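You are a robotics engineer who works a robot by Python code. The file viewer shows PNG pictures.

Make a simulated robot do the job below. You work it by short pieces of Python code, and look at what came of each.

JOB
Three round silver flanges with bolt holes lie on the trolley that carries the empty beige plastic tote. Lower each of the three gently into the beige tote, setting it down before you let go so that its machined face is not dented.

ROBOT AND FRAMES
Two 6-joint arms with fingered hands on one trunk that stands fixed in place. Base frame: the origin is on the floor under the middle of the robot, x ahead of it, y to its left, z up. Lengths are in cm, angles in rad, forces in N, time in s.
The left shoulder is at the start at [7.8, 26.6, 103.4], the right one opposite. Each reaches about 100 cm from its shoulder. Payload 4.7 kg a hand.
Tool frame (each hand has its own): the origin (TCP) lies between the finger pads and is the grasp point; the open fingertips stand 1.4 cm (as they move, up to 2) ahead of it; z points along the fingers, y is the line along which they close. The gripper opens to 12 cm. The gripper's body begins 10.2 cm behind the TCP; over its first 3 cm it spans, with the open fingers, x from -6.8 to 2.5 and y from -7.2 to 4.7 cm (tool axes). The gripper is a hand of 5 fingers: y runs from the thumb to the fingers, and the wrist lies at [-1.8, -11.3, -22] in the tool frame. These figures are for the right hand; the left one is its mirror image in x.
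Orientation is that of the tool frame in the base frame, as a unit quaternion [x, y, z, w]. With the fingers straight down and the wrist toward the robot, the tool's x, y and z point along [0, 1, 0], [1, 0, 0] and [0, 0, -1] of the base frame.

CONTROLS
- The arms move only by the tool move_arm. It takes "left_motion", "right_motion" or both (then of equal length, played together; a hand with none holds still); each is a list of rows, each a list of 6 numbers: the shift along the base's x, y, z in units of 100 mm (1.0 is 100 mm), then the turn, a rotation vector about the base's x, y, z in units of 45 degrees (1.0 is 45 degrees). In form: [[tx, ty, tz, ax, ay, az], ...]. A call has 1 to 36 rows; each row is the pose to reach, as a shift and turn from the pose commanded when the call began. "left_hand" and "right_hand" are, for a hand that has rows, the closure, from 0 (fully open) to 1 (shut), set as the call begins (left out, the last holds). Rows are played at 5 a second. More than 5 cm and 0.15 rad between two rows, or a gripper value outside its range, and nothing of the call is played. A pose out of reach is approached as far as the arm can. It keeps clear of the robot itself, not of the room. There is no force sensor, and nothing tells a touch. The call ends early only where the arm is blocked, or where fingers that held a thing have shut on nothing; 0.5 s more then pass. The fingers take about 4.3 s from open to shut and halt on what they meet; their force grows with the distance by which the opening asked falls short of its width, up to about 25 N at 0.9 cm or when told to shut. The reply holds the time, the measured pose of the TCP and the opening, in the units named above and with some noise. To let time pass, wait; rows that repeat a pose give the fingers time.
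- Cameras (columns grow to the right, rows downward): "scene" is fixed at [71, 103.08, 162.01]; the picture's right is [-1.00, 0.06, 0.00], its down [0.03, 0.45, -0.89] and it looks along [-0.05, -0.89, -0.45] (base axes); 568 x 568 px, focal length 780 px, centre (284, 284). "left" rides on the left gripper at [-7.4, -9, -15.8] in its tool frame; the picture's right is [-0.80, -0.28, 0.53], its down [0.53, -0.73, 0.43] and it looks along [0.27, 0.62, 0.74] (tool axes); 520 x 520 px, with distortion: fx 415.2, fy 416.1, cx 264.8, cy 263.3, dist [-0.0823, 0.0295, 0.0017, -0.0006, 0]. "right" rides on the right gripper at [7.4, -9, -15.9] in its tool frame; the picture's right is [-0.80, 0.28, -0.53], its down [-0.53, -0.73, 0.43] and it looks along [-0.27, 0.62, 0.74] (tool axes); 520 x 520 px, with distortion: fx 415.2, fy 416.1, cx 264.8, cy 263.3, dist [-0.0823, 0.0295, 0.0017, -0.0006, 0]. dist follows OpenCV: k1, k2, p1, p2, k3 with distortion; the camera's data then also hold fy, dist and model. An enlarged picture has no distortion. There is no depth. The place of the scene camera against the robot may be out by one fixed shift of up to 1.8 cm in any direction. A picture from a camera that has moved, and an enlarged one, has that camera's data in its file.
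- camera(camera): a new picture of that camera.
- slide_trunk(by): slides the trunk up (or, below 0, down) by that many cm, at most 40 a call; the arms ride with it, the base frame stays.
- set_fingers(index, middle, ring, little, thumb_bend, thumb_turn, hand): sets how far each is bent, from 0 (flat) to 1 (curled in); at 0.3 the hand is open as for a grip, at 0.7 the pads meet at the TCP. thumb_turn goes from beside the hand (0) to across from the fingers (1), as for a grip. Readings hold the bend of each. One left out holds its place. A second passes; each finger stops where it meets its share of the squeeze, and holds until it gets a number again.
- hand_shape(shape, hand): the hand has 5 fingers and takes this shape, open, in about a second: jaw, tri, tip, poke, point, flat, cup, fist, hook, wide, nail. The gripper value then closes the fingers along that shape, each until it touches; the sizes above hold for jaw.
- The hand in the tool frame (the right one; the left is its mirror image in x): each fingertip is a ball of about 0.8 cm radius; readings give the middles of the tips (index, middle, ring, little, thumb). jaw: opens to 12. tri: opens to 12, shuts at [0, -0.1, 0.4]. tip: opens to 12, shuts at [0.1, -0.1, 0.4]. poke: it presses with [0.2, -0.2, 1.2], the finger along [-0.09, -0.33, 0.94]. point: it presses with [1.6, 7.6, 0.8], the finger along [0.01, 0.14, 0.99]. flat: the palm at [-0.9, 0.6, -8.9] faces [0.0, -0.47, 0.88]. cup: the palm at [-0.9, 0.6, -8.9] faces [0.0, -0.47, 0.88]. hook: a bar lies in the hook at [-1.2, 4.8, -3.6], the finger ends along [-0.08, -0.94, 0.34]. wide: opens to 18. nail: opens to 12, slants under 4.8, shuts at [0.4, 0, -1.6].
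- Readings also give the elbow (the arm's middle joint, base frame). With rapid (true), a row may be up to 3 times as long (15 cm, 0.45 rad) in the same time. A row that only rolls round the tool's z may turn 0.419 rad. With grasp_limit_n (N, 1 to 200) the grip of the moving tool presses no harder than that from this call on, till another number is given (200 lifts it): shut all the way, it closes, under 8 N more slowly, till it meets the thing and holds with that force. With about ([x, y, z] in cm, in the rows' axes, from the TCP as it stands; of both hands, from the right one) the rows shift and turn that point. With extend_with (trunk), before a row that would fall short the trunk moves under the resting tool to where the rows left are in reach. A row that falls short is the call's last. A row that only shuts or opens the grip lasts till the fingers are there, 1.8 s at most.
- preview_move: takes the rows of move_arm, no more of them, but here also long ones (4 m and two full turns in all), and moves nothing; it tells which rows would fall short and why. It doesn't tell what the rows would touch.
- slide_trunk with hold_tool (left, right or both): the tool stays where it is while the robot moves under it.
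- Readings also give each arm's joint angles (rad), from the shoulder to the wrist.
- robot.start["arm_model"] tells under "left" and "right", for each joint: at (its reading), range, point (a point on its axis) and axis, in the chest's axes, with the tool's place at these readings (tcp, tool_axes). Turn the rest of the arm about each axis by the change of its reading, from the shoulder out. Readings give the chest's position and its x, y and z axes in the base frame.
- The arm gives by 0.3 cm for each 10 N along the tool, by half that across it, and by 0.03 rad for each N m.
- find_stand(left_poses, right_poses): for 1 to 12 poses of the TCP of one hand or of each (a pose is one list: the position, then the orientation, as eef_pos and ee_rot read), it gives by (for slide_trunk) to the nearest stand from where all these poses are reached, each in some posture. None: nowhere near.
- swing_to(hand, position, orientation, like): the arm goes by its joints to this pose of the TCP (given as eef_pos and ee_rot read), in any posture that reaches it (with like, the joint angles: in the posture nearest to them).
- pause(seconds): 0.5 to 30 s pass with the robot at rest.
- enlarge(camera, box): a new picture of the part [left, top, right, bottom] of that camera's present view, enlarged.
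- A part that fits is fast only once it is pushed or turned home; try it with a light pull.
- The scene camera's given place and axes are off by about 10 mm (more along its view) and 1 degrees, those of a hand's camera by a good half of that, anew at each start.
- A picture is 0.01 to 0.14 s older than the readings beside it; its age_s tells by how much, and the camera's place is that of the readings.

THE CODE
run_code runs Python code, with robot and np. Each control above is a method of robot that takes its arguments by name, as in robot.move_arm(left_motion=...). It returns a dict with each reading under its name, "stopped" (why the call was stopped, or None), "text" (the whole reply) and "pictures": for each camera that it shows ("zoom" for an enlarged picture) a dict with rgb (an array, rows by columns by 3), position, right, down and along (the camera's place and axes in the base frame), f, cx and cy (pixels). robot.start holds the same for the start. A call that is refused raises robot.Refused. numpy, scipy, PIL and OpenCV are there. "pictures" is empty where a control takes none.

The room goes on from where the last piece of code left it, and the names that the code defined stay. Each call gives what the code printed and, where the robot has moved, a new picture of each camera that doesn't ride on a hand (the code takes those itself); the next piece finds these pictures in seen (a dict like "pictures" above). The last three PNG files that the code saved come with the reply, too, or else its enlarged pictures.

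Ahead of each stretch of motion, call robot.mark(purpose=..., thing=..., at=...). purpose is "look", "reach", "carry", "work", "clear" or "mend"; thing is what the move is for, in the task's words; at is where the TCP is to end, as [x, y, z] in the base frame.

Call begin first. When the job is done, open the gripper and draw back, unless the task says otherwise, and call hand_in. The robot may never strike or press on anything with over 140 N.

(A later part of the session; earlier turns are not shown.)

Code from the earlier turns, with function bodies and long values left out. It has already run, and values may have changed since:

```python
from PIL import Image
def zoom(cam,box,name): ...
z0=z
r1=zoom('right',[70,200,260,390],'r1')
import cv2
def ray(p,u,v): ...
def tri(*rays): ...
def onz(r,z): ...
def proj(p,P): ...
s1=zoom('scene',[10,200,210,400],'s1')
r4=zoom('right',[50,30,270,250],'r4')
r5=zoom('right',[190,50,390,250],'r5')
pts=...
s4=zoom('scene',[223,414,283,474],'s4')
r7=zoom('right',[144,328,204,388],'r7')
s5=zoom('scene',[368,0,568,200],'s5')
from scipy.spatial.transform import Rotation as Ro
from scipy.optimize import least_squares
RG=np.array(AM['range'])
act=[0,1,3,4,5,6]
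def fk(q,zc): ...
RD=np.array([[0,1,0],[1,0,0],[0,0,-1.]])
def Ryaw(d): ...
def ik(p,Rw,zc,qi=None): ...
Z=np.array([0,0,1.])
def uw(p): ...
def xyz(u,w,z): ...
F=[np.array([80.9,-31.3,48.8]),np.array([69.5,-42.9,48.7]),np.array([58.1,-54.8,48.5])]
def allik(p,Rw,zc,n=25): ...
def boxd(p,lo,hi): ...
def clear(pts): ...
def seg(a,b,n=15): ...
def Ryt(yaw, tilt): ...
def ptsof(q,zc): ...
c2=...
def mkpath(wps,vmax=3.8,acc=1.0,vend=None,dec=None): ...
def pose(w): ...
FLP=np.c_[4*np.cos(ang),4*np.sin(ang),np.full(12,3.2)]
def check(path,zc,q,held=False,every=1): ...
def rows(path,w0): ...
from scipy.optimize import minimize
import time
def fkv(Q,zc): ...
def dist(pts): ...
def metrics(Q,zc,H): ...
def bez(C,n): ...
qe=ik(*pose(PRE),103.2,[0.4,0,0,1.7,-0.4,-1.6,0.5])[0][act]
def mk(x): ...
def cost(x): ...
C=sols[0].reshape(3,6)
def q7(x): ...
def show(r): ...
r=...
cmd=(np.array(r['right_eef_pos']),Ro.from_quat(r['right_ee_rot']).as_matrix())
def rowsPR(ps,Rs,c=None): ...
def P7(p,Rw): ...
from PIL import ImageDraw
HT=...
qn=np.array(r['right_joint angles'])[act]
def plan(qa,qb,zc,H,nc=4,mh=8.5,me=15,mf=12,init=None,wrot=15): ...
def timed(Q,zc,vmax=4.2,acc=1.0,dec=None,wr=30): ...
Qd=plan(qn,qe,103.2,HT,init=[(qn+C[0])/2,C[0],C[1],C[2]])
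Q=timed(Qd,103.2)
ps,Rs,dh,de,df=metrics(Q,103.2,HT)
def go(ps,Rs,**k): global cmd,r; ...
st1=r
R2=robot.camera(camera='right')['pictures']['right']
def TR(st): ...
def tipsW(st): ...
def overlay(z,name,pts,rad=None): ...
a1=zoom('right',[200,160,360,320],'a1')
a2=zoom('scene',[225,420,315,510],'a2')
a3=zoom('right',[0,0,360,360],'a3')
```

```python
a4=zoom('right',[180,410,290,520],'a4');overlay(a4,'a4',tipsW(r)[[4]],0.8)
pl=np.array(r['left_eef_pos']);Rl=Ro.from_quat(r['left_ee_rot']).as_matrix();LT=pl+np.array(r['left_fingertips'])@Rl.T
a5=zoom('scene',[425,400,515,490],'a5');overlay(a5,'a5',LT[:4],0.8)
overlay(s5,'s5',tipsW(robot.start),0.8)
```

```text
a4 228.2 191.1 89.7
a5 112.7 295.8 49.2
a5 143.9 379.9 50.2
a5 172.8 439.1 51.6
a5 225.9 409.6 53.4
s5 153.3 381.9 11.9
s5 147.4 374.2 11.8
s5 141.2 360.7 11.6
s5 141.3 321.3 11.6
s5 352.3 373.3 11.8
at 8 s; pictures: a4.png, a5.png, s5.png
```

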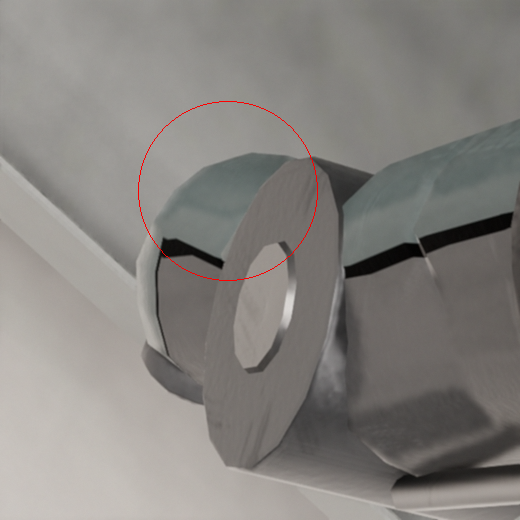

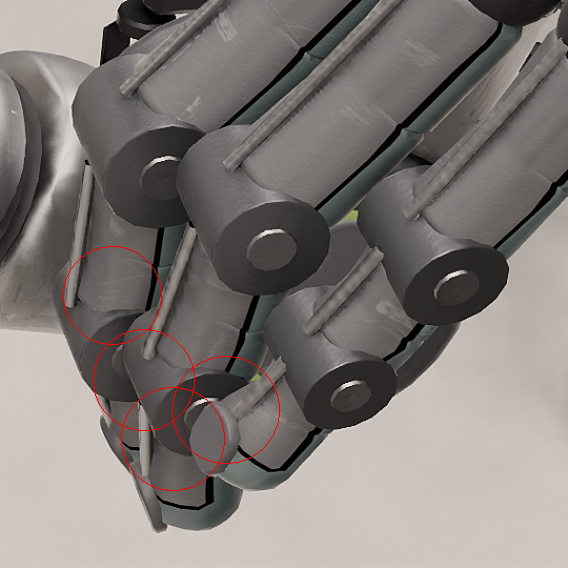

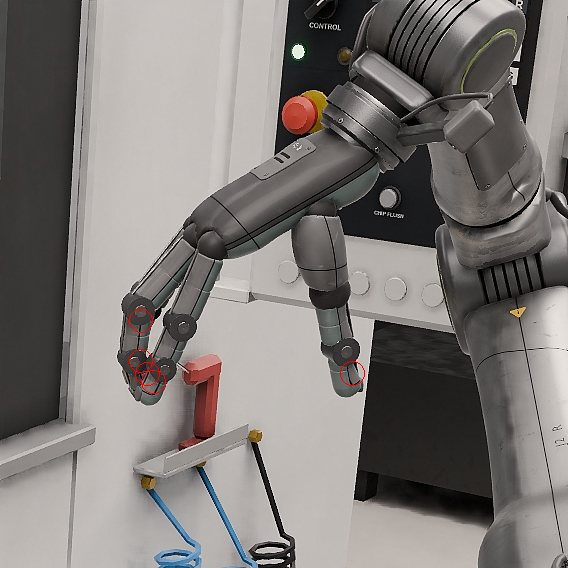

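```python
def corr(z,e):
    A=np.stack([z['right'],z['down'],z['along']],1);A2=A@Ro.from_rotvec(e[3:]).as_matrix()
    o=dict(z);o.update(position=z['position']+A@e[:3],right=A2[:,0],down=A2[:,1],along=A2[:,2]);return o
def isS(z): return abs(z['position'][1]-103.08)<0.01
T1=tipsW(st1);Tst=tipsW(robot.start)
known=[(a2,T1[0],144,312),(a2,T1[1],176,275),(a2,T1[4],411,378),(a1,T1[0],233,376),(a1,T1[1],336,443),(a4,T1[4],238,248),(a5,LT[2],190,478),(a5,LT[3],258,436),(s5,Tst[0],148,392),(s5,Tst[4],346,385)]
hub=[(0,z0,133,324),(0,r1,181,83),(0,a1,263,139),(1,z0,294,214),(1,r1,236.5,245),(1,s4,286,227),(2,z0,436,118),(2,r1,297,423),(2,r7,291,239)]
holes=[(0,a1,186,73),(0,a1,127,125),(0,a1,172,232),(0,r1,151,67),(0,r1,143,94),(0,r1,168,119),(0,r1,201,115),(0,z0,177,332),(0,z0,164,361),(0,z0,121,371),
(1,s4,166,305),(1,s4,405,254),(1,s4,377,331),(1,s4,257,357),(1,r1,205,228),(1,r1,197,259),(1,r1,223.5,283.5),(1,r1,256.5,276.5),
(2,r7,288,145),(2,r7,183,176),(2,r7,161,289),(2,r7,248,369),(2,r7,353,334),(2,z0,399,142),(2,z0,429,157.5),(2,z0,466.5,150),(2,z0,473,127)]
pts['mid lip FL']=[(a3,157,203),(r4,99,378)]
def BA(verbose=True):
    names=list(pts);X0=[tri(*[ray(*a) for a in pts[k]])[0] for k in names]
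    views=sorted({tuple(np.round(o[1]['position']/0.7)) for o in hub+holes if not isS(o[1])})
    def un(x): return x[:6],x[6:12],x[12:21].reshape(3,3),x[21],x[22],x[23],x[24:24+3*len(names)].reshape(-1,3)
    def res(x):
        es,er,Fc,zd,hh,rb,X=un(x);out=[es[:3]/1.2,es[3:]/0.015,er[:3]/0.5,er[3:]/0.009]
        def rr(z,p,u,v,s):
            c=corr(z,es if isS(z) else er);dep=(p-c['position'])@c['along']
            return (proj(c,p)-[u,v])*np.array(dep)[...,None]/c['f']/(s+0.0004*np.mean(dep))
        for z,p,u,v in known: out.append(rr(z,p,u,v,0.08))
        for i,z,u,v in hub: out.append(rr(z,np.array([Fc[i,0],Fc[i,1],zd+hh]),u,v,0.06))
        for i,z,u,v in holes:
            a=Fc[i,2]+np.arange(6)*np.pi/3;e=rr(z,np.c_[Fc[i,0]+rb*np.cos(a),Fc[i,1]+rb*np.sin(a),np.full(6,zd)],u,v,0.08);out.append(e[np.argmin((e**2).sum(1))])
        for k,p in zip(names,X):
            for z,u,v in pts[k]: out.append(rr(z,p,u,v,0.12))
        D=dict(zip(names,X))
        out.append([(D['tote A top (front,left)'][2]-D['tote B top (front,right)'][2])/0.1,(D['tote A top (front,left)'][2]-D['tote C top (back,left)'][2])/0.1,(D['trolley front-left top'][2]-D['trolley front-right top'][2])/0.1,(D['mid lip FL'][2]-D['mid lip at FR post'][2])/0.15])
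        out.append((D['trolley front-right top']-D['post FR bottom out'])[:2]/0.1);out.append((D['post FR inner top']-D['post FR bottom in'])[:2]/0.1)
        return np.concatenate(out)
    a0=[]
    for i in range(3):
        h=[o for o in holes if o[0]==i and o[1] in (r1,r7)][0] if False else [o for o in holes if o[0]==i and (o[1] is r1 or o[1] is r7)][0]
        dd=onz(ray(*h[1:]),47)-F[i];a0+= [F[i][0],F[i][1],np.arctan2(dd[1],dd[0])]
    s=least_squares(res,np.r_[np.zeros(12),a0,47,1.6,3.1,np.ravel(X0)]);es,er,Fc,zd,hh,rb,X=un(s.x)
    sd=np.sqrt(np.diag(np.linalg.inv(s.jac.T@s.jac)))
    print('rms',np.sqrt(np.mean(s.fun**2)),'max',np.abs(s.fun).max());print('es',es[:3],np.degrees(es[3:]),'er',er[:3],np.degrees(er[3:]));print(Fc,'zdisc',zd,'hub h',hh,'rb',rb,'sd',sd[12:22])
    if verbose:
        for k,p in zip(names,X): print(k,p,uw(p))
    return es,er,Fc,zd,hh,rb,dict(zip(names,X))
es,er,Fc,zd,hh,rb,PX=BA()
def cc(z): return corr(z,es if isS(z) else er)
for zz in (79,79.5,80,80.5,81):
    print(zz,'D floor',uw(onz(ray(cc(s1),468,207),zz)),'C floor',uw(onz(ray(cc(r5),240,191),zz)))
zt=PX['tote C top (back,left)'][2];print('D in',uw(onz(ray(cc(s1),457,57),zt)),'C in',uw(onz(ray(cc(r5),327,82),zt)))
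```

```text
rms 0.42560488738820285 max 1.6380220540696102
es [-0.36  0.22  0.56] [0.52 0.21 0.46] er [-0.33 -0.01  0.62] [0.71 0.58 0.3 ]
[[ 81.01 -31.33   1.31]
 [ 69.66 -42.66   1.31]
 [ 58.34 -53.99   0.26]] zdisc 49.64668595873362 hub h 1.5492727960792345 rb 3.052551038310616 sd [0.1  0.17 0.02 0.09 0.17 0.02 0.08 0.17 0.02 0.17]
tote A top (front,left) [ 83.38 -21.14  96.16] [57.57  3.53 96.16]
tote B top (front,right) [ 62.45 -42.19  96.16] [27.89  3.19 96.16]
tote C top (back,left) [108.07 -45.79  96.19] [57.1  38.42 96.19]
trolley front-left top [ 85.87 -13.76  85.12] [64.6   0.18 85.12]
trolley front-right top [ 40.84 -58.85  85.13] [ 0.88 -0.69 85.13]
post FR inner top [ 44.15 -55.78  84.94] [ 5.39 -0.45 84.94]
post FR bottom out [ 40.8  -58.87  12.22] [ 0.84 -0.7  12.22]
post FR bottom in [ 44.14 -55.8   12.01] [ 5.36 -0.45 12.01]
mid lip at FR post [ 44.35 -55.72  51.88] [ 5.57 -0.35 51.88]
paper [ 52.5  -65.62  82.07] [ 4.15 12.39 82.07]
mid lip FL [ 83.   -17.15  51.88] [60.16  0.48 51.88]
79 D floor [22.67 43.3  79.  ] C floor [60.55 43.31 79.  ]
79.5 D floor [23.37 42.48 79.5 ] C floor [60.07 42.66 79.5 ]
80 D floor [24.06 41.67 80.  ] C floor [59.58 42.   80.  ]
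80.5 D floor [24.76 40.85 80.5 ] C floor [59.09 41.35 80.5 ]
81 D floor [25.46 40.03 81.  ] C floor [58.61 40.7  81.  ]
D in [27.96 37.09 96.19] C in [56.65 37.83 96.19]
at 8 s; pictures: none, as the robot has not moved
```

```python
FR=np.array([40.84,-58.85,0]);U=np.array([1,1,0])/2**.5;W=np.array([1,-1,0])/2**.5
for k,p in PX.items(): print(k,uw(p))
print(uw(np.c_[Fc[:,:2],[zd]*3]))
OB={'top':([0,0,81.5],[63.8,43,82.2]),'toplip':([0,0,81.5],[63.8,0.5,85.2]),'mid':([0,0,48],[63.8,43,48.7]),'midlip':([0,0,48],[63.8,0.5,52]),
'postR':([-0.3,0,12],[4.6,4.6,85.2]),'postL':([59.1,0,12],[64,4.6,85.2]),
'toteF':([27,3.4,82],[56.8,4,96.2]),'handle':([28,2.2,94.3],[56,3.5,96.2]),'toteB':([27,37.7,82],[56.8,38.3,96.2]),'toteR':([27,3.4,82],[27.6,38.3,96.2]),'toteL':([56.2,3.4,82],[56.8,38.3,96.2])}
LO=np.array([v[0] for v in OB.values()]);HI=np.array([v[1] for v in OB.values()]);HP2=HT
f1=uw([Fc[0,0],Fc[0,1],0])
cur=np.r_[uw(cmd[0]),-30,0]
path=mkpath([cur,[46.3,2.5,56.2,-30,0],[f1[0],f1[1],53.8,-30,0]],vmax=2.5,acc=0.8,dec=0.5)
check(path,103.2,np.array(r['right_joint angles']))
def gow(path,**k):
    PR=[pose(w) for w in path];return go([a for a,b in PR],[b for a,b in PR],**k)
robot.mark(purpose='reach',thing='first silver flange',at=[float(Fc[0,0]),float(Fc[0,1]),51.2])
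gow(path);st2=r
R3=robot.camera(camera='right')['pictures']['right'];Image.fromarray(R3['rgb']).save('R3.png')
b1=zoom('right',[150,250,400,500],'b1')
b2=zoom('scene',[170,320,350,500],'b2')
```

```text
tote A top (front,left) [56.75  3.42 96.16]
tote B top (front,right) [27.07  3.5  96.16]
tote C top (back,left) [56.77 38.31 96.19]
trolley front-left top [63.73 -0.04 85.12]
trolley front-right top [ 0.   -0.   85.13]
post FR inner top [ 4.51  0.18 84.94]
post FR bottom out [-0.04 -0.01 12.22]
post FR bottom in [ 4.49  0.18 12.01]
mid lip at FR post [ 4.7   0.27 51.88]
paper [ 3.46 13.03 82.07]
mid lip FL [59.29  0.32 51.88]
[[47.87  8.94 49.65]
 [31.83  8.93 49.65]
 [15.81  8.94 49.65]]
0 [ 43.7  -6.5  57.5 -30.    0. ]  [ 0.42 -0.05  1.72 -0.4  -1.58  0.54] hand midlip 4.7 cam top 19.0 arm top 17.1
1 [ 44.   -5.4  57.4 -30.    0. ]  [ 0.44 -0.03  1.68 -0.38 -1.57  0.56] hand midlip 4.5 cam top 18.0 arm top 16.0
2 [ 44.6  -3.5  57.3 -30.    0. ]  [ 0.47  0.01  1.62 -0.34 -1.54  0.58] hand midlip 4.3 cam top 16.4 arm top 14.2
3 [ 45.3  -1.2  56.9 -30.    0. ]  [ 0.51  0.05  1.54 -0.31 -1.51  0.6 ] hand midlip 4.8 cam top 14.7 arm top 12.0
4 [ 45.9   1.1  56.5 -30.    0. ]  [ 0.55  0.08  1.46 -0.27 -1.46  0.62] hand midlip 5.1 cam postL 12.7 arm top 9.9
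5 [ 46.5   3.4  56.  -30.    0. ]  [ 0.59  0.11  1.37 -0.24 -1.41  0.64] hand midlip 3.3 cam postL 10.6 arm top 7.9
6 [ 47.    5.4  55.3 -30.    0. ]  [ 0.62  0.14  1.28 -0.22 -1.36  0.65] hand midlip 2.3 cam postL 8.9 arm top 6.6
7 [ 47.4   7.   54.7 -30.    0. ]  [ 0.65  0.15  1.2  -0.2  -1.31  0.66] hand midlip 2.4 cam postL 7.8 arm top 5.9
8 [ 47.7   8.   54.2 -30.    0. ]  [ 0.67  0.17  1.14 -0.19 -1.27  0.67] hand midlip 3.0 cam postL 7.1 arm top 5.8
9 [ 47.8   8.7  53.9 -30.    0. ]  [ 0.69  0.17  1.1  -0.19 -1.25  0.67] hand midlip 3.5 cam postL 6.7 arm top 5.8
10 [ 47.9   8.9  53.8 -30.    0. ]  [ 0.69  0.17  1.09 -0.19 -1.24  0.67] hand midlip 3.7 cam postL 6.6 arm top 5.9
None 10.6 pos [80.91, -31.31, 53.86] [47.81  8.86 53.86] eul [-30.25   0.     0.  ] w 7.58
 q [0.679, 0.175, 0.0, 1.124, -0.185, -1.258, 0.672] chest [0.33, 0.02, 103.2] bend [0.45, 0.45, 0.95, 0.96, 0.45, 0.99]
 tips [[1.0, 4.6, 0.51], [-1.04, 4.59, 0.49], [-2.99, -0.75, -6.66], [-4.42, -1.02, -7.28], [0.06, -4.71, 0.43]]
 cmd [ 81.01 -31.33  53.8 ]
at 11 s; pictures: scene, R3.png, b1.png, b2.png
```

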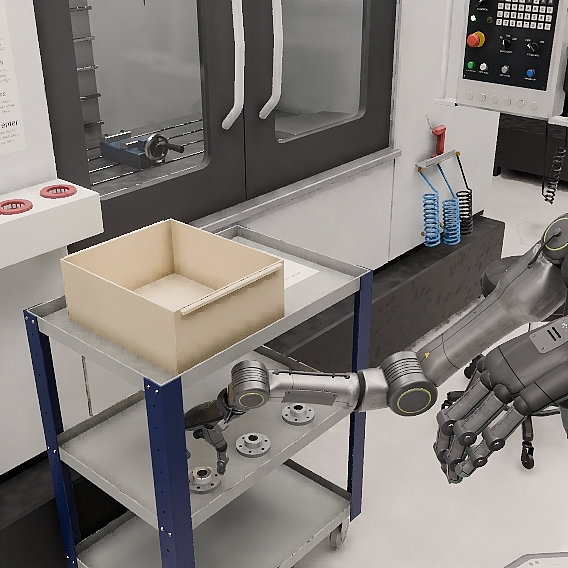

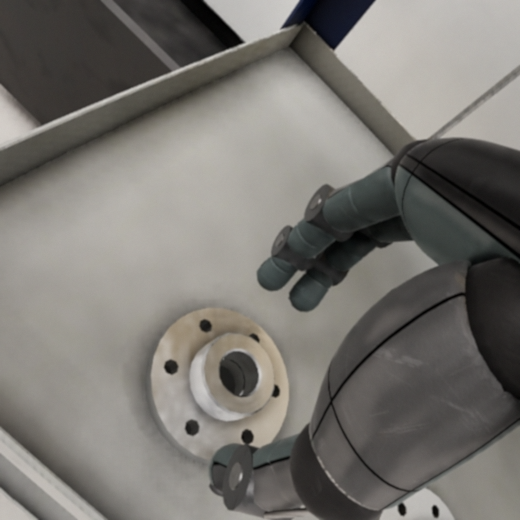

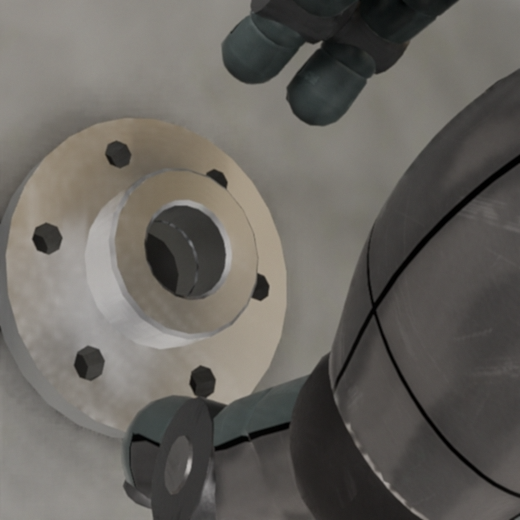

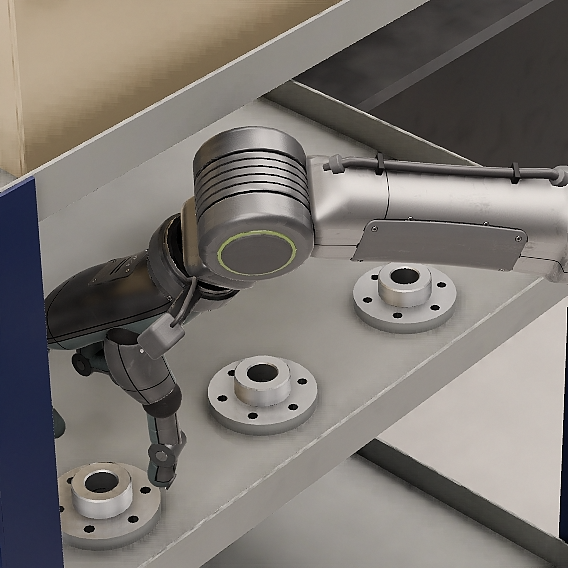

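```python
print(proj(cc(b1),[Fc[0,0],Fc[0,1],zd+hh]),proj(cc(b2),tipsW(st2)[4]))
hub.append((0,b1,188,248.5))
holes+=[(0,b1,118,154),(0,b1,47.5,238.5),(0,b1,89.5,363),(0,b1,202.5,382)]
known.append((b2,tipsW(st2)[4],160,477))
es,er,Fc,zd,hh,rb,PX=BA()
p,Rw=TR(st2);print('hub top in tool',Rw.T@(np.array([Fc[0,0],Fc[0,1],zd+hh])-p))
```

```text
[192.84 241.91] [160.   476.47]
rms 0.4435786943599244 max 1.9470224331450896
es [-0.34  0.3   0.7 ] [0.55 0.22 0.41] er [-0.29  0.01  0.71] [0.81 0.44 0.23]
[[ 80.86 -31.1    1.31]
 [ 69.58 -42.44   1.31]
 [ 58.31 -53.77   0.26]] zdisc 49.833694364137834 hub h 1.5436691309987274 rb 3.035922700829698 sd [0.06 0.11 0.01 0.07 0.13 0.02 0.08 0.13 0.02 0.13]
tote A top (front,left) [ 83.31 -20.99  96.19] [56.8   3.26 96.19]
tote B top (front,right) [ 62.42 -42.06  96.18] [27.13  3.39 96.18]
tote C top (back,left) [107.94 -45.53  96.21] [56.86 38.03 96.21]
trolley front-left top [ 85.76 -13.61  85.19] [63.76 -0.23 85.19]
trolley front-right top [ 40.86 -58.66  85.21] [ 0.15 -0.12 85.21]
post FR inner top [ 44.16 -55.59  85.06] [ 4.65  0.04 85.06]
post FR bottom out [ 40.82 -58.67  12.48] [ 0.11 -0.14 12.48]
post FR bottom in [ 44.14 -55.59  12.29] [ 4.63  0.03 12.29]
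mid lip at FR post [ 44.35 -55.49  52.14] [ 4.86  0.11 52.14]
paper [ 52.5  -65.39  82.18] [ 3.62 12.87 82.18]
mid lip FL [ 82.71 -17.04  52.16] [59.17  0.05 52.16]
hub top in tool [ 0.16 -0.15  2.48]
at 11 s; pictures: none, as the robot has not moved
```

```python
def line(p1,fr):
    return [cmd[0]+(np.array(p1)-cmd[0])*s for s in fr],[cmd[1]]*len(fr)
g=cmd[0]+Rw@np.array([0.16,-0.15,2.42])
robot.mark(purpose='reach',thing='first silver flange',at=[float(x) for x in g])
go(*line(g,[0.3,0.65,0.9,1]))
go(*line(g,[1]),right_hand=1.0);st3=r
b3=zoom('right',[150,250,400,500],'b3')
b4=zoom('scene',[175,430,255,510],'b4')
```

```text
None 11.8 pos [80.83, -31.16, 51.65] [47.86  8.7  51.65] eul [-30.25   0.     0.  ] w 7.58
 q [0.674, 0.162, 0.0, 1.063, -0.202, -1.194, 0.691] chest [0.33, 0.02, 103.2] bend [0.45, 0.45, 0.95, 0.96, 0.45, 0.99]
 tips [[1.0, 4.6, 0.51], [-1.04, 4.59, 0.49], [-2.99, -0.75, -6.66], [-4.42, -1.02, -7.28], [0.06, -4.71, 0.43]]
 cmd [ 80.96 -31.11  51.38]
None 14.5 pos [80.83, -31.14, 51.61] [47.87  8.68 51.61] eul [-30.25  -0.16   0.04] w 3.02
 q [0.672, 0.162, 0.0, 1.063, -0.204, -1.192, 0.691] chest [0.34, 0.02, 103.2] bend [0.6, 0.59, 1.0, 1.0, 0.59, 1.0]
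 tips [[0.96, 2.31, 0.47], [-1.13, 2.42, 0.51], [-2.95, -0.82, -7.47], [-4.25, -0.93, -8.07], [0.03, -2.61, 0.43]]
 cmd [ 80.96 -31.11  51.38]
at 14 s; pictures: scene, b3.png, b4.png
```

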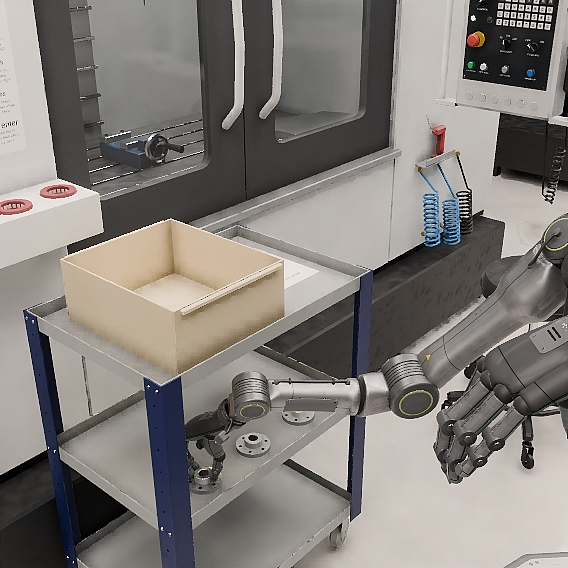

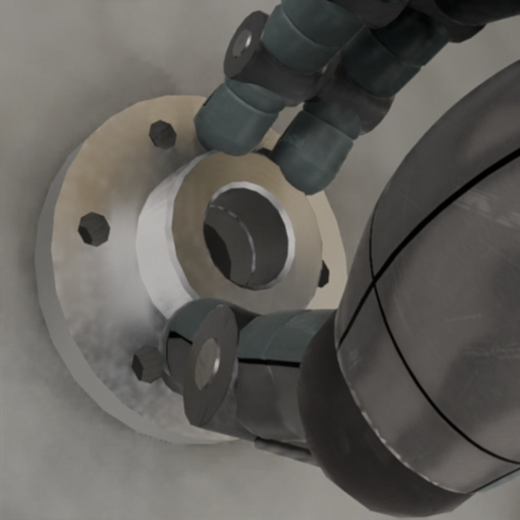

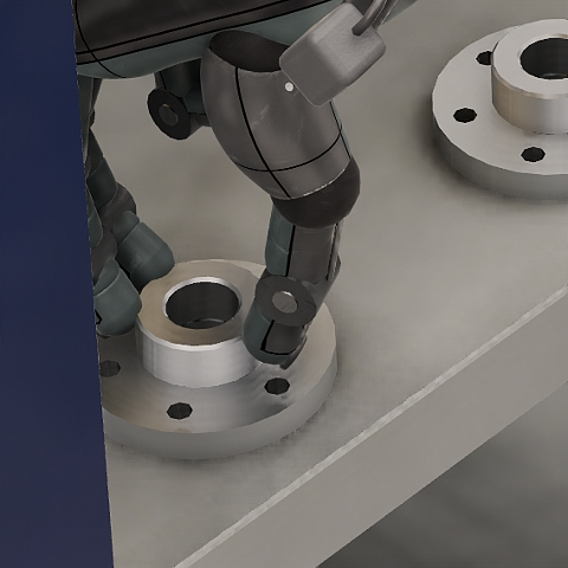

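```python
def flpose(z,st,hubpx,holepx):
    c=cc(z);p,Rw=TR(st)
    best=None
    for a0 in (0,0.35,0.7):
        def res(x):
            Rf=Ro.from_rotvec([x[3],x[4],0]).as_matrix();a=x[5]+np.arange(6)*np.pi/3
            Hh=(np.c_[rb*np.cos(a),rb*np.sin(a),np.full(6,hh)]@Rf.T+x[:3])@Rw.T+p
            out=[proj(c,Rw@x[:3]+p)-hubpx];pr=proj(c,Hh)
            for h in holepx: e=pr-h;out.append(e[np.argmin((e**2).sum(1))])
            return np.concatenate(out)
        s=least_squares(res,[0,0,0.3,0,0,a0])
        if best is None or s.cost<best.cost: best=s
    print('hub top in tool',best.x[:3],'tilt deg',np.degrees(best.x[3:5]),'res',np.abs(best.fun).max().round(1));return best.x
flpose(b3,st3,(251,235),[(162,134),(94,229),(148,364)])
Ht=tri(ray(cc(b3),251,235),ray(cc(b4),203,300));print(Ht,tipsW(st3))
overlay(cc(b4),'b4o',tipsW(st3)[[0,1,4]],0.8);overlay(cc(b3),'b3o',tipsW(st3)[[0,1,4]],0.8)
```

```text
hub top in tool [ 0.01 -0.36  0.29] tilt deg [1.1  1.11] res 0.9
(array([ 80.47, -30.65,  51.83]), [np.float64(0.06427581816655831), np.float64(0.06427581816657169)]) [[ 83.31 -31.47  51.15]
 [ 82.35 -33.34  51.11]
 [ 78.61 -33.27  59.08]
 [ 77.86 -34.34  59.67]
 [ 78.59 -29.8   51.17]]
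b4o 112.9 305.2 26.4
b4o 147.0 265.0 26.1
b4o 268.0 333.8 26.6
b3o 243.8 120.1 33.4
b3o 311.9 159.8 32.4
b3o 216.5 333.3 39.1
at 14 s; pictures: b4o.png, b3o.png
```

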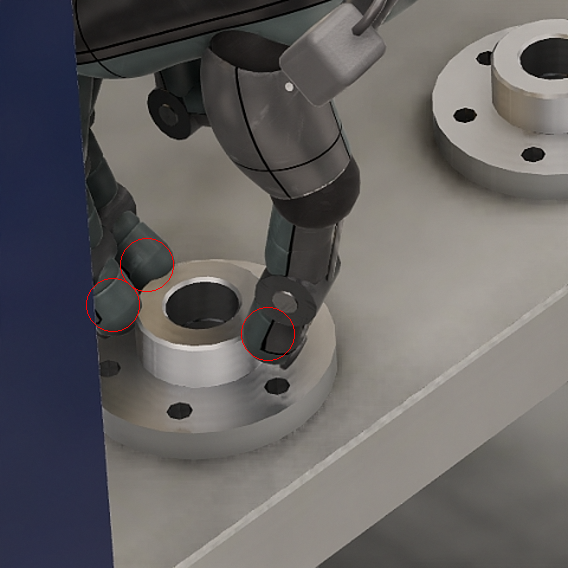

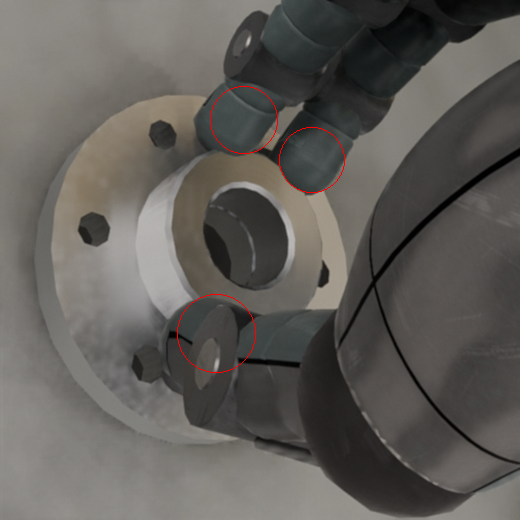

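```python
g=cmd[0]+np.array([0,0,-0.5])
robot.mark(purpose='mend',thing='first silver flange',at=[float(x) for x in g])
go(*line(g,[0.05,0.15,0.55,1]),right_hand=0.6)
go(*line(g,[1]),right_hand=1.0);st4=r
b5=zoom('right',[150,250,400,500],'b5')
b6=zoom('scene',[175,430,255,510],'b6')
```

```text
None 16.7 pos [80.77, -31.11, 51.13] [47.85  8.62 51.13] eul [-30.25  -0.16   0.04] w 4.76
 q [0.672, 0.161, 0.0, 1.052, -0.206, -1.182, 0.695] chest [0.33, 0.02, 103.2] bend [0.53, 0.54, 0.95, 0.96, 0.54, 1.0]
 tips [[1.0, 3.34, 0.51], [-1.0, 3.21, 0.39], [-2.88, -0.84, -6.57], [-4.33, -0.99, -7.47], [0.0, -3.32, 0.39]]
 cmd [ 80.96 -31.11  50.88]
None 18.4 pos [80.8, -31.17, 50.92] [47.83  8.68 50.92] eul [-30.25   0.     0.  ] w 3.3
 q [0.674, 0.162, 0.0, 1.045, -0.206, -1.178, 0.695] chest [0.34, 0.02, 103.2] bend [0.6, 0.59, 1.0, 1.0, 0.58, 1.0]
 tips [[1.08, 2.29, 0.39], [-1.0, 2.43, 0.32], [-2.87, -0.85, -7.37], [-4.29, -0.82, -8.09], [-0.05, -2.64, 0.26]]
 cmd [ 80.96 -31.11  50.88]
at 18 s; pictures: scene, b5.png, b6.png
```

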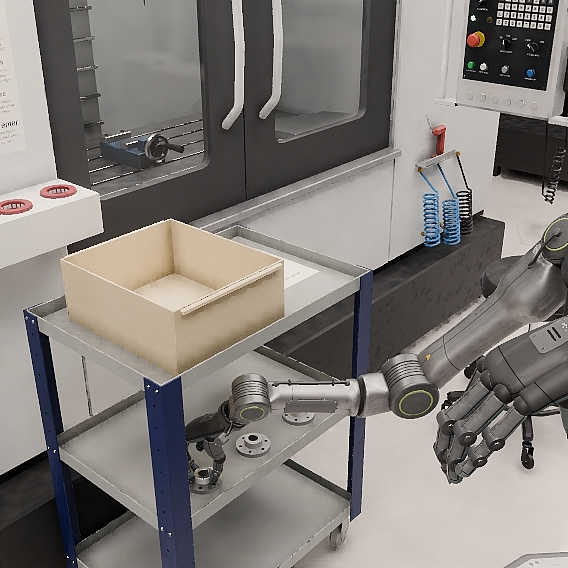

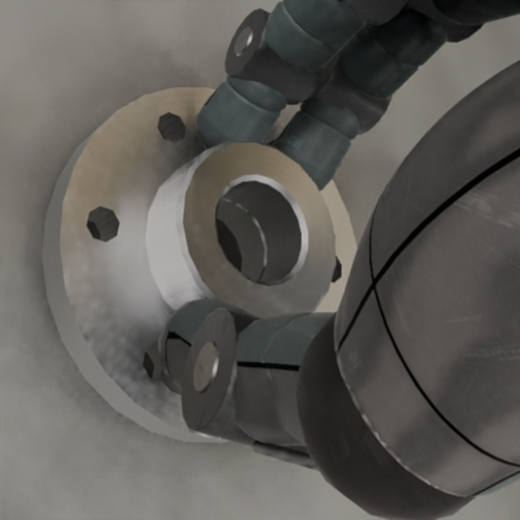

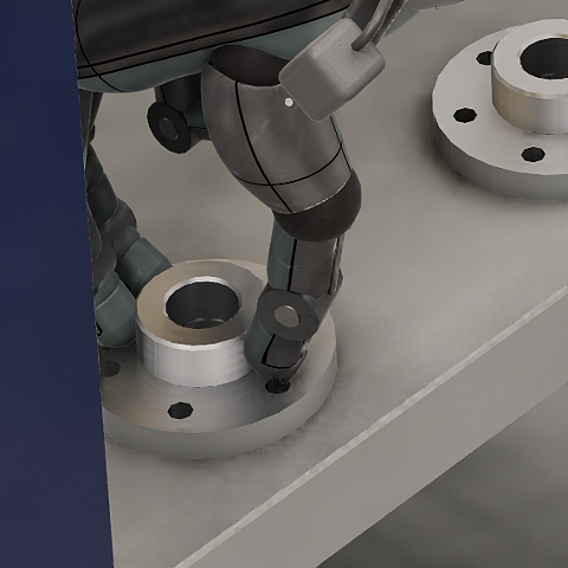

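```python
x4=flpose(b5,st4,(262,230),[(171,127),(103,224)])
FLP[:,2]=2.2
HT=np.array([[1,2.5,0.5],[-1.1,2.5,0.5],[0,-2.7,0.5],[1.5,5.5,-4],[-2,5.5,-4],[1.5,4,-10],[-6,4,-10],[-5,3,-5],[7.4,-9,-15.9],[0,-6,-10]]);HP2=HT
cur=np.r_[uw(cmd[0]),-30,0]
path=mkpath([cur,cur+[0,-0.3,1.8,0,0],cur+[-0.2,-2.6,4.7,0,4]],vmax=1.3,acc=0.4,dec=0.6)
check(path,103.2,np.array(r['right_joint angles']),held=True)
PL=[xyz(47.5,24,85),xyz(49,12.5,85),xyz(37.5,15,85)]
robot.mark(purpose='carry',thing='first silver flange',at=[float(x) for x in PL[0]])
gow(path);st5=r;cur=path[-1]
b7=zoom('right',[150,250,400,500],'b7')
b8=zoom('scene',[170,340,330,500],'b8')
```

```text
hub top in tool [ 0.07 -0.31 -0.47] tilt deg [0.53 1.16] res 0.0
0 [ 48.    8.7  51.1 -30.    0. ]  [ 0.69  0.16  1.02 -0.2  -1.16  0.7 ] hand mid 1.9 cam postL 6.6 arm top 8.6 fl mid 0.2
1 [ 48.    8.7  51.6 -30.    0. ]  [ 0.69  0.16  1.03 -0.2  -1.18  0.69] hand mid 2.4 cam postL 6.6 arm top 8.1 fl mid 0.7
2 [ 48.    8.5  52.4 -30.    0. ]  [ 0.68  0.16  1.06 -0.2  -1.21  0.68] hand mid 3.2 cam postL 6.6 arm top 7.3 fl mid 1.5
3 [ 48.    8.1  53.5 -30.    0.3]  [ 0.68  0.16  1.11 -0.2  -1.24  0.68] hand mid 4.3 cam postL 6.8 arm top 6.5 fl mid 2.6
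4 [ 47.9   7.5  54.4 -30.    1.3]  [ 0.66  0.15  1.17 -0.22 -1.27  0.67] hand midlip 4.8 cam postL 7.3 arm top 6.3 fl midlip 3.2
5 [ 47.9   6.8  55.1 -30.    2.7]  [ 0.64  0.14  1.23 -0.25 -1.29  0.67] hand midlip 4.5 cam postL 8.0 arm top 6.8 fl midlip 2.7
6 [ 47.8   6.3  55.5 -30.    3.6]  [ 0.62  0.12  1.26 -0.27 -1.29  0.67] hand midlip 4.3 cam postL 8.5 arm top 7.3 fl midlip 2.3
7 [ 47.8   6.2  55.6 -30.    4. ]  [ 0.62  0.12  1.27 -0.28 -1.29  0.67] hand midlip 4.2 cam postL 8.7 arm top 7.5 fl midlip 2.2
None 20.6 pos [78.82, -29.45, 55.59] [47.64  6.07 55.59] eul [-30.1   -3.95  -0.03] w 2.96
 q [0.606, 0.119, 0.0, 1.3, -0.286, -1.307, 0.668] chest [0.34, 0.03, 103.2] bend [0.61, 0.59, 1.0, 1.0, 0.59, 1.0]
 tips [[1.07, 2.07, 0.39], [-1.04, 2.5, 0.48], [-2.98, -0.48, -7.84], [-4.4, -0.72, -8.44], [0.05, -2.51, 0.24]]
 cmd [ 78.98 -29.42  55.58]
at 21 s; pictures: scene, b7.png, b8.png
```

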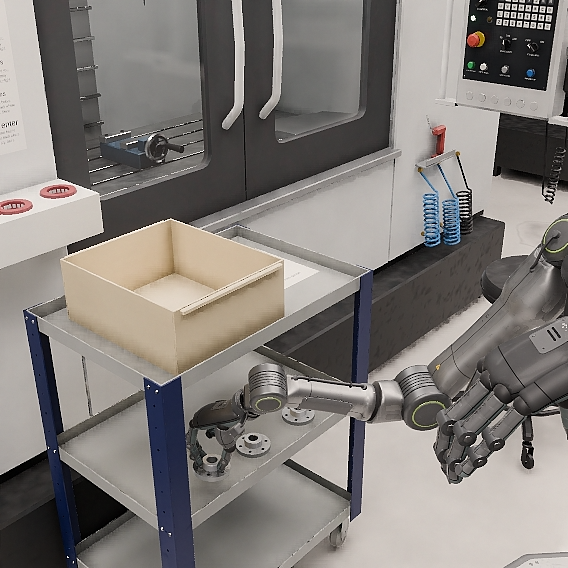

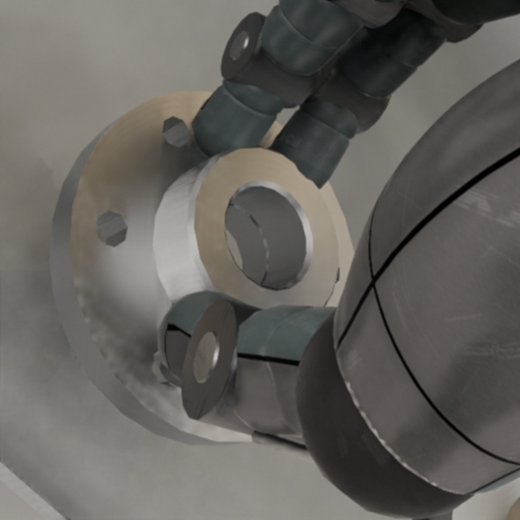

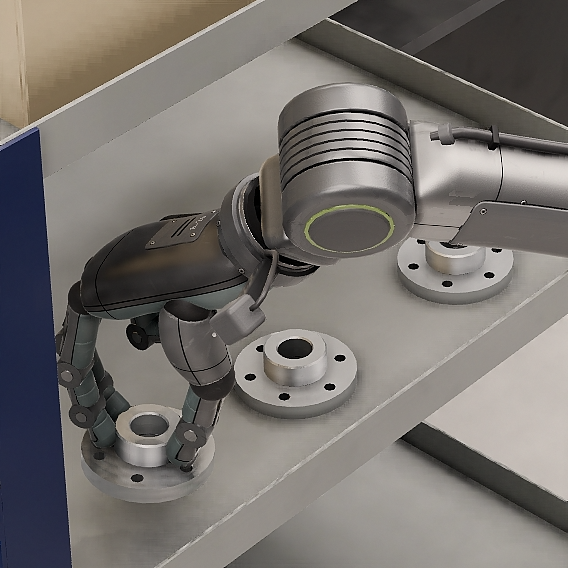

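```python
time.sleep(1.5)
o=robot.enlarge(camera='right',box=[150,250,400,500]);print(o['text']);b9=o['pictures']['zoom'];Image.fromarray(b9['rgb']).save('b9.png')
b10=zoom('scene',[180,430,250,500],'b10')
def track(a,b,ptsl):
    ga=cv2.cvtColor(a['rgb'],cv2.COLOR_RGB2GRAY);gb=cv2.cvtColor(b['rgb'],cv2.COLOR_RGB2GRAY)
    p1,s,e=cv2.calcOpticalFlowPyrLK(ga,gb,np.array(ptsl,np.float32)[:,None],None,winSize=(41,41));return p1[:,0]-np.array(ptsl)
print(track(b7,b9,[(112,228),(177,132),(300,235),(250,185)]))
```

```text
2.02 times; it has an f, cx and cy of its own
[[-0.03 -0.04]
 [ 0.02  0.04]
 [-0.01  0.06]
 [-0.03  0.03]]
at 21 s; pictures: b9.png, b10.png
```

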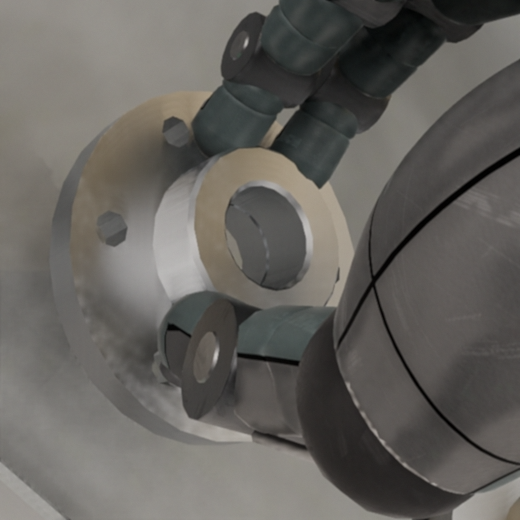

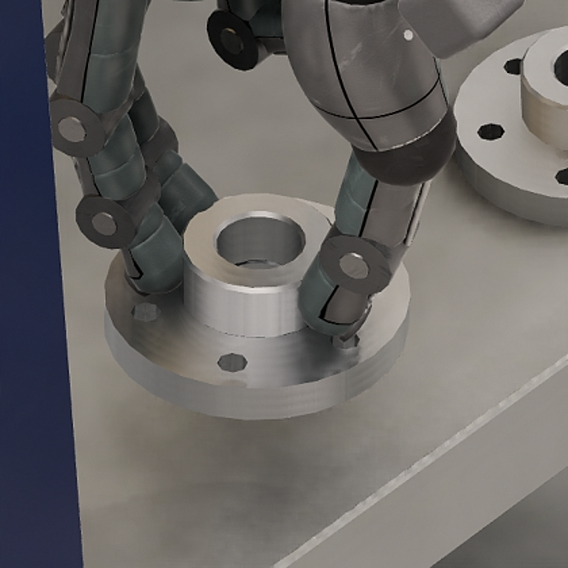

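```python
r=robot.pause(seconds=2);show(r)
b9=zoom('right',[150,250,400,500],'b9')
print(track(b7,b9,[(112,228),(177,132),(300,235),(250,185)]))
x5=flpose(b7,st5,(269,236),[(177,132),(112,228)])
```

```text
None 22.6 pos [78.81, -29.44, 55.57] [47.64  6.05 55.57] eul [-30.1   -3.95  -0.03] w 2.96
 q [0.606, 0.119, 0.0, 1.3, -0.286, -1.307, 0.668] chest [0.34, 0.02, 103.2] bend [0.61, 0.59, 1.0, 1.0, 0.59, 1.0]
 tips [[1.07, 2.07, 0.39], [-1.04, 2.5, 0.48], [-2.98, -0.48, -7.84], [-4.4, -0.72, -8.44], [0.05, -2.51, 0.24]]
[[ 0.03  0.17]
 [-0.04 -0.04]
 [ 0.02 -0.12]
 [ 0.06 -0.01]]
hub top in tool [-0.33 -0.1  -0.27] tilt deg [1.31 3.73] res 0.0
at 23 s; pictures: scene, b9.png
```

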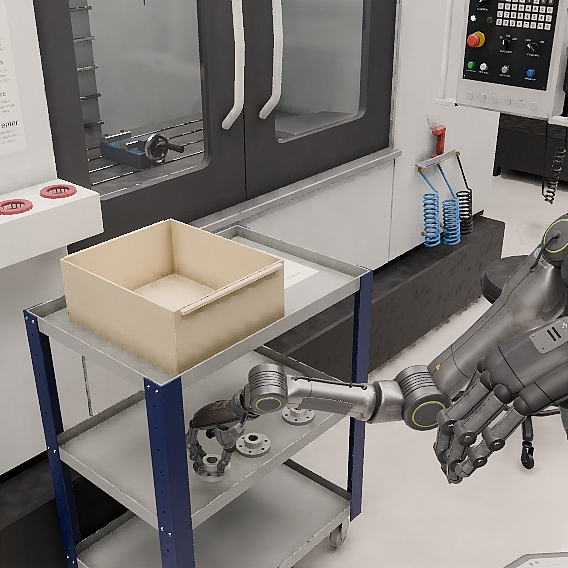

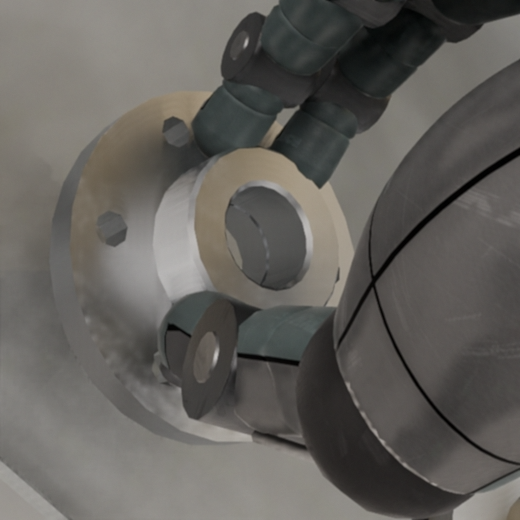

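```python
FLP[:,2]=2.4
pA=mkpath([cur,[47.3,0,57,-29,6],[46.5,-8,59.5,-27,9],[46,-11,64,-26,11]],vmax=2.8,acc=0.7)
q=check(pA,103.2,np.array(r['right_joint angles']),held=True)
w1=pA[-1]+[0,0,18,0,0]
pB=mkpath([w1,[46,-8.5,95,-26,16],[46.3,-1,102.5,-26,13],[47,12,103,-27,4],[47.5,22,99,-28,0],[47.5,23.5,92,-28,0]],vmax=3.2,acc=0.7)
q=check(pB,121.2,q,held=True)
```

```text
0 [ 47.8   5.8  55.6 -30.    4.1]  [ 0.61  0.12  1.29 -0.29 -1.3   0.67] hand midlip 4.0 cam postL 9.0 arm top 7.7 fl midlip 1.9
1 [ 47.7   4.9  55.8 -29.8   4.4]  [ 0.59  0.1   1.32 -0.3  -1.32  0.66] hand midlip 3.6 cam postL 9.8 arm top 8.5 fl midlip 1.3
2 [ 47.6   3.4  56.2 -29.6   4.9]  [ 0.57  0.08  1.38 -0.33 -1.34  0.65] hand midlip 3.5 cam postL 11.1 arm top 9.9 fl midlip 1.5
3 [ 47.4   1.3  56.7 -29.2   5.6]  [ 0.53  0.04  1.46 -0.37 -1.37  0.63] hand midlip 4.1 cam postL 13.1 arm top 11.9 fl midlip 2.1
4 [ 47.2  -1.2  57.3 -28.7   6.4]  [ 0.49 -0.01  1.55 -0.41 -1.39  0.6 ] hand midlip 5.1 cam postL 15.7 arm top 14.4 fl midlip 2.9
5 [ 47.   -3.7  57.9 -28.2   7.3]  [ 0.45 -0.06  1.63 -0.46 -1.4   0.56] hand midlip 5.8 cam postL 18.3 arm top 16.9 fl midlip 3.8
6 [ 46.7  -6.2  58.6 -27.5   8.2]  [ 0.41 -0.12  1.7  -0.52 -1.41  0.51] hand midlip 7.3 cam top 20.8 arm top 19.5 fl midlip 5.1
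7 [ 46.4  -8.4  59.8 -26.9   9.2]  [ 0.38 -0.18  1.78 -0.57 -1.42  0.46] hand midlip 9.6 cam top 22.8 arm top 21.9 fl midlip 7.3
8 [ 46.2  -9.8  61.5 -26.5  10. ]  [ 0.36 -0.22  1.84 -0.6  -1.44  0.42] hand top 11.1 cam top 23.9 arm top 23.4 fl midlip 9.5
9 [ 46.1 -10.5  62.8 -26.2  10.6]  [ 0.36 -0.24  1.88 -0.62 -1.45  0.39] hand top 10.4 cam top 24.5 arm toplip 24.3 fl midlip 11.0
10 [ 46.  -10.9  63.7 -26.1  10.9]  [ 0.36 -0.25  1.9  -0.63 -1.47  0.37] hand top 10.1 cam top 24.8 arm toplip 24.8 fl midlip 12.0
11 [ 46. -11.  64. -26.  11.]  [ 0.36 -0.26  1.91 -0.63 -1.47  0.36] hand top 9.9 cam top 24.9 arm toplip 24.9 fl midlip 12.3
0 [ 46.  -11.   82.4 -26.   11.2]  [ 0.37 -0.26  1.92 -0.63 -1.47  0.36] hand toplip 6.4 cam handle 26.9 arm handle 27.8 fl top 6.7
1 [ 46.  -11.   83.4 -26.   11.9]  [ 0.38 -0.26  1.93 -0.64 -1.49  0.34] hand toplip 6.8 cam handle 27.0 arm handle 28.1 fl top 6.6
2 [ 46.  -10.9  85.  -26.   12.8]  [ 0.39 -0.27  1.96 -0.65 -1.51  0.33] hand toplip 7.7 cam handle 27.2 arm handle 28.6 fl toplip 6.5
3 [ 46.  -10.6  87.2 -26.   14. ]  [ 0.42 -0.26  1.99 -0.66 -1.54  0.31] hand toplip 8.1 cam handle 27.4 arm handle 29.3 fl toplip 6.2
4 [ 46.  -10.   90.1 -26.   15.1]  [ 0.47 -0.24  2.02 -0.66 -1.59  0.29] hand handle 7.5 cam handle 27.6 arm handle 30.0 fl toplip 6.6
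5 [ 46.   -9.2  93.  -26.   15.8]  [ 0.53 -0.21  2.04 -0.64 -1.66  0.28] hand handle 7.1 cam handle 27.8 arm handle 30.7 fl handle 7.4
6 [ 46.   -8.1  95.9 -26.   16. ]  [ 0.6  -0.15  2.04 -0.61 -1.75  0.28] hand handle 7.5 cam handle 28.0 arm handle 30.7 fl handle 5.9
7 [ 46.1  -6.4  98.5 -26.   15.4]  [ 0.67 -0.08  2.02 -0.55 -1.83  0.31] hand handle 6.4 cam handle 27.8 arm handle 29.3 fl handle 4.3
8 [ 46.1  -4.4 100.8 -26.   14.6]  [ 0.74  0.01  1.99 -0.46 -1.89  0.35] hand handle 6.0 cam handle 27.4 arm handle 27.0 fl handle 3.8
9 [ 46.3  -1.8 102.3 -26.   13.4]  [ 0.79  0.1   1.92 -0.36 -1.93  0.4 ] hand handle 6.3 cam handle 26.7 arm handle 24.1 fl handle 4.3
10 [ 46.4   1.1 102.7 -26.1  11.7]  [ 0.83  0.17  1.84 -0.26 -1.91  0.45] hand handle 6.4 cam handle 25.1 arm handle 21.5 fl handle 3.9
11 [ 46.6   4.  102.8 -26.3   9.6]  [ 0.87  0.24  1.74 -0.17 -1.89  0.49] hand handle 5.7 cam handle 23.7 arm handle 19.5 fl handle 3.7
12 [ 46.7   6.9 102.9 -26.5   7.4]  [ 0.91  0.3   1.63 -0.09 -1.86  0.51] hand toteF 5.9 cam handle 22.8 arm handle 18.1 fl toteF 3.8
13 [ 46.9   9.8 103.  -26.8   5.3]  [ 0.95  0.35  1.51 -0.03 -1.82  0.52] hand toteF 6.9 cam handle 22.3 arm handle 17.3 fl toteF 4.6
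14 [ 47.   12.8 103.  -27.1   3.6]  [ 0.99  0.39  1.38  0.02 -1.76  0.52] hand toteF 8.7 cam handle 22.1 arm handle 17.0 fl toteF 6.5
15 [ 47.2  15.7 102.4 -27.4   2.3]  [ 1.03  0.41  1.24  0.06 -1.68  0.51] hand toteL 9.3 cam toteF 21.8 arm handle 17.2 fl toteL 6.4
16 [ 47.4  18.6 101.4 -27.7   1.1]  [ 1.07  0.44  1.09  0.08 -1.59  0.5 ] hand toteL 8.6 cam toteF 21.3 arm handle 17.5 fl toteL 5.7
17 [ 47.5  21.2  99.9 -28.    0.1]  [ 1.11  0.45  0.93  0.09 -1.48  0.48] hand toteL 7.7 cam toteL 20.0 arm handle 17.9 fl toteL 5.0
18 [ 47.5  22.7  97.4 -28.    0. ]  [ 1.12  0.45  0.83  0.09 -1.39  0.47] hand toteL 7.0 cam toteL 17.6 arm handle 17.3 fl toteL 4.8
19 [ 47.5  23.2  95.1 -28.    0. ]  [ 1.11  0.44  0.77  0.09 -1.33  0.47] hand toteL 6.4 cam toteL 15.4 arm handle 16.4 fl toteL 4.8
20 [ 47.5  23.4  93.4 -28.    0. ]  [ 1.1   0.43  0.74  0.08 -1.29  0.47] hand toteL 5.8 cam toteL 13.8 arm handle 15.6 fl toteL 4.8
21 [ 47.5  23.5  92.4 -28.    0. ]  [ 1.1   0.43  0.73  0.08 -1.27  0.48] hand toteL 5.7 cam toteL 12.8 arm handle 15.0 fl toteL 4.8
22 [ 47.5  23.5  92.  -28.    0. ]  [ 1.09  0.43  0.72  0.08 -1.26  0.48] hand toteL 5.7 cam toteL 12.4 arm handle 14.8 fl toteL 4.8
at 23 s; pictures: none, as the robot has not moved
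```

```python
PL=[xyz(47.5,22.5,85.2),xyz(48.5,12,85.2),xyz(37.5,15,85.2)]
robot.mark(purpose='carry',thing='first silver flange',at=[float(x) for x in PL[0]])
pA=mkpath([cur,[47.6,3.5,56.7,-29.5,5],[46.5,-8,59.5,-27,9],[46,-11,64,-26,11]],vmax=2.8,acc=0.7)
print(robot.preview_move(right_motion=rowsPR(*zip(*[pose(w) for w in pA])))['text'][:60])
gow(pA)
assert not r['stopped'] and r['right_width']>2.5
r=robot.slide_trunk(by=18);show(r)
cmd=(cmd[0]+18*Z,cmd[1]);w1=pA[-1]+[0,0,18,0,0]
c0=robot.camera(camera='right')['pictures']['right'];Image.fromarray(c0['rgb']).save('c0.png');st6=r
assert np.linalg.norm(cmd[0]-r['right_eef_pos'])<0.8 and r['right_width']>2.5
pB=mkpath([w1,[46,-8.5,95,-26,16],[46.3,-1,102.5,-26,13],[47,12,103,-27,4],[47.5,21,99,-28,0],[47.5,22.5,91,-28,0]],vmax=3.2,acc=0.7)
t=robot.preview_move(right_motion=rowsPR(*zip(*[pose(w) for w in pB])))['text'];print(t[:200]);assert t.startswith('every')
gow(pB);st7=r;cur=pB[-1]
c1=robot.camera(camera='right')['pictures']['right'];Image.fromarray(c1['rgb']).save('c1.png')
c2=zoom('right',[150,250,400,500],'c2');print(track(b7,c2,[(112,228),(177,132),(300,235),(250,185)]))
```

```text
right hand would fall short: row 8, 9, 10, 11, 12 (row 8: th
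None 24.8 pos [68.49, -20.87, 59.34] [46.41 -7.3  59.34] eul [-27.22  -8.68  -0.32] w 2.96
 q [0.387, -0.152, 0.0, 1.758, -0.545, -1.424, 0.478] chest [0.29, 0.07, 103.2] bend [0.62, 0.59, 1.0, 1.0, 0.59, 1.0]
 tips [[1.07, 2.07, 0.39], [-1.13, 2.51, 0.48], [-2.98, -0.48, -7.84], [-4.4, -0.72, -8.44], [-0.12, -2.61, 0.27]]
!! time_s: 24.8
left_eef_pos: [44.22, 40.65, 111.53]
left_ee_rot: [0.706, 0.708, 0.0, 0.0]
left_width: 11.94
left_shape: jaw
left_bend: [0.3, 0.3, 0.3, 0.3, 0.3, 0.97]
left_fingertips: [[-0.68, 6.82, 0.38], [1.26, 6.78, 0.52], [3.28, 6.88, 0.02], [5.15, 6.76, -2.1], [0.01, -6.93, 0.31]]
left_joint angles: [0.394, 2.37, 0.0, 2.162, 2.079, -0.948, 0.648]
left_elbow: [3.03, 56.72, 133.54]
right_eef_pos: [68.49, -20.87, 59.34]
right_ee_rot: [0.851, 0.519, 0.037, 0.066]
right_width: 2.96
right_shape: tri
right_bend: [0.62, 0.59, 1.0, 1.0, 0.59, 1.0]
right_fingertips: [[1.07, 2.07, 0.39], [-1.13, 2.51, 0.48], [-2.98, -0.48, -7.84], [-4.4, -0.72, -8.44], [-0.12, -2.61, 0.27]]
right_joint angles: [0.387, -0.152, 0.0, 1.758, -0.545, -1.424, 0.478]
right_elbow: [25.57, -18.81, 65.23]
right hand out of reach, approached as far as the arm can: row 8 (row 8: the arm would meet the robot's body; short by 1.3 cm and 0.017 rad)
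right joints allow a turn about the tool's z of: [0.0, -2.618]
trunk travel left (down, up): [-50.9, 43.1]
chest position: [0.29, 0.07, 103.2]
chest axes: [[1.0, -0.0001, -0.003], [0.0001, 1.0, -0.0014], [0.003, 0.0014, 1.0]]
 cmd [ 65.59 -18.54  64.  ]
None 27.4 pos [68.52, -20.95, 77.22] [46.37 -7.23 77.22] eul [-27.21  -8.62  -0.42] w 2.97
 q [0.386, -0.152, 0.0, 1.759, -0.543, -1.424, 0.478] chest [0.27, 0.27, 121.18] bend [0.62, 0.59, 1.0, 1.0, 0.59, 1.0]
 tips [[1.07, 2.07, 0.39], [-1.13, 2.51, 0.48], [-2.98, -0.48, -7.84], [-4.4, -0.72, -8.44], [0.1, -2.62, 0.33]]
Traceback (most recent call last):
  File "code31", line 11, in <module>
    assert np.linalg.norm(cmd[0]-r['right_eef_pos'])<0.8 and r['right_width']>2.5
           ^^^^^^^^^^^^^^^^^^^^^^^^^^^^^^^^^^^^^^^^^^^^^^^^^^^^^^^^^^^^^^^^^^^^^^
AssertionError
at 27 s; pictures: scene, c0.png
```

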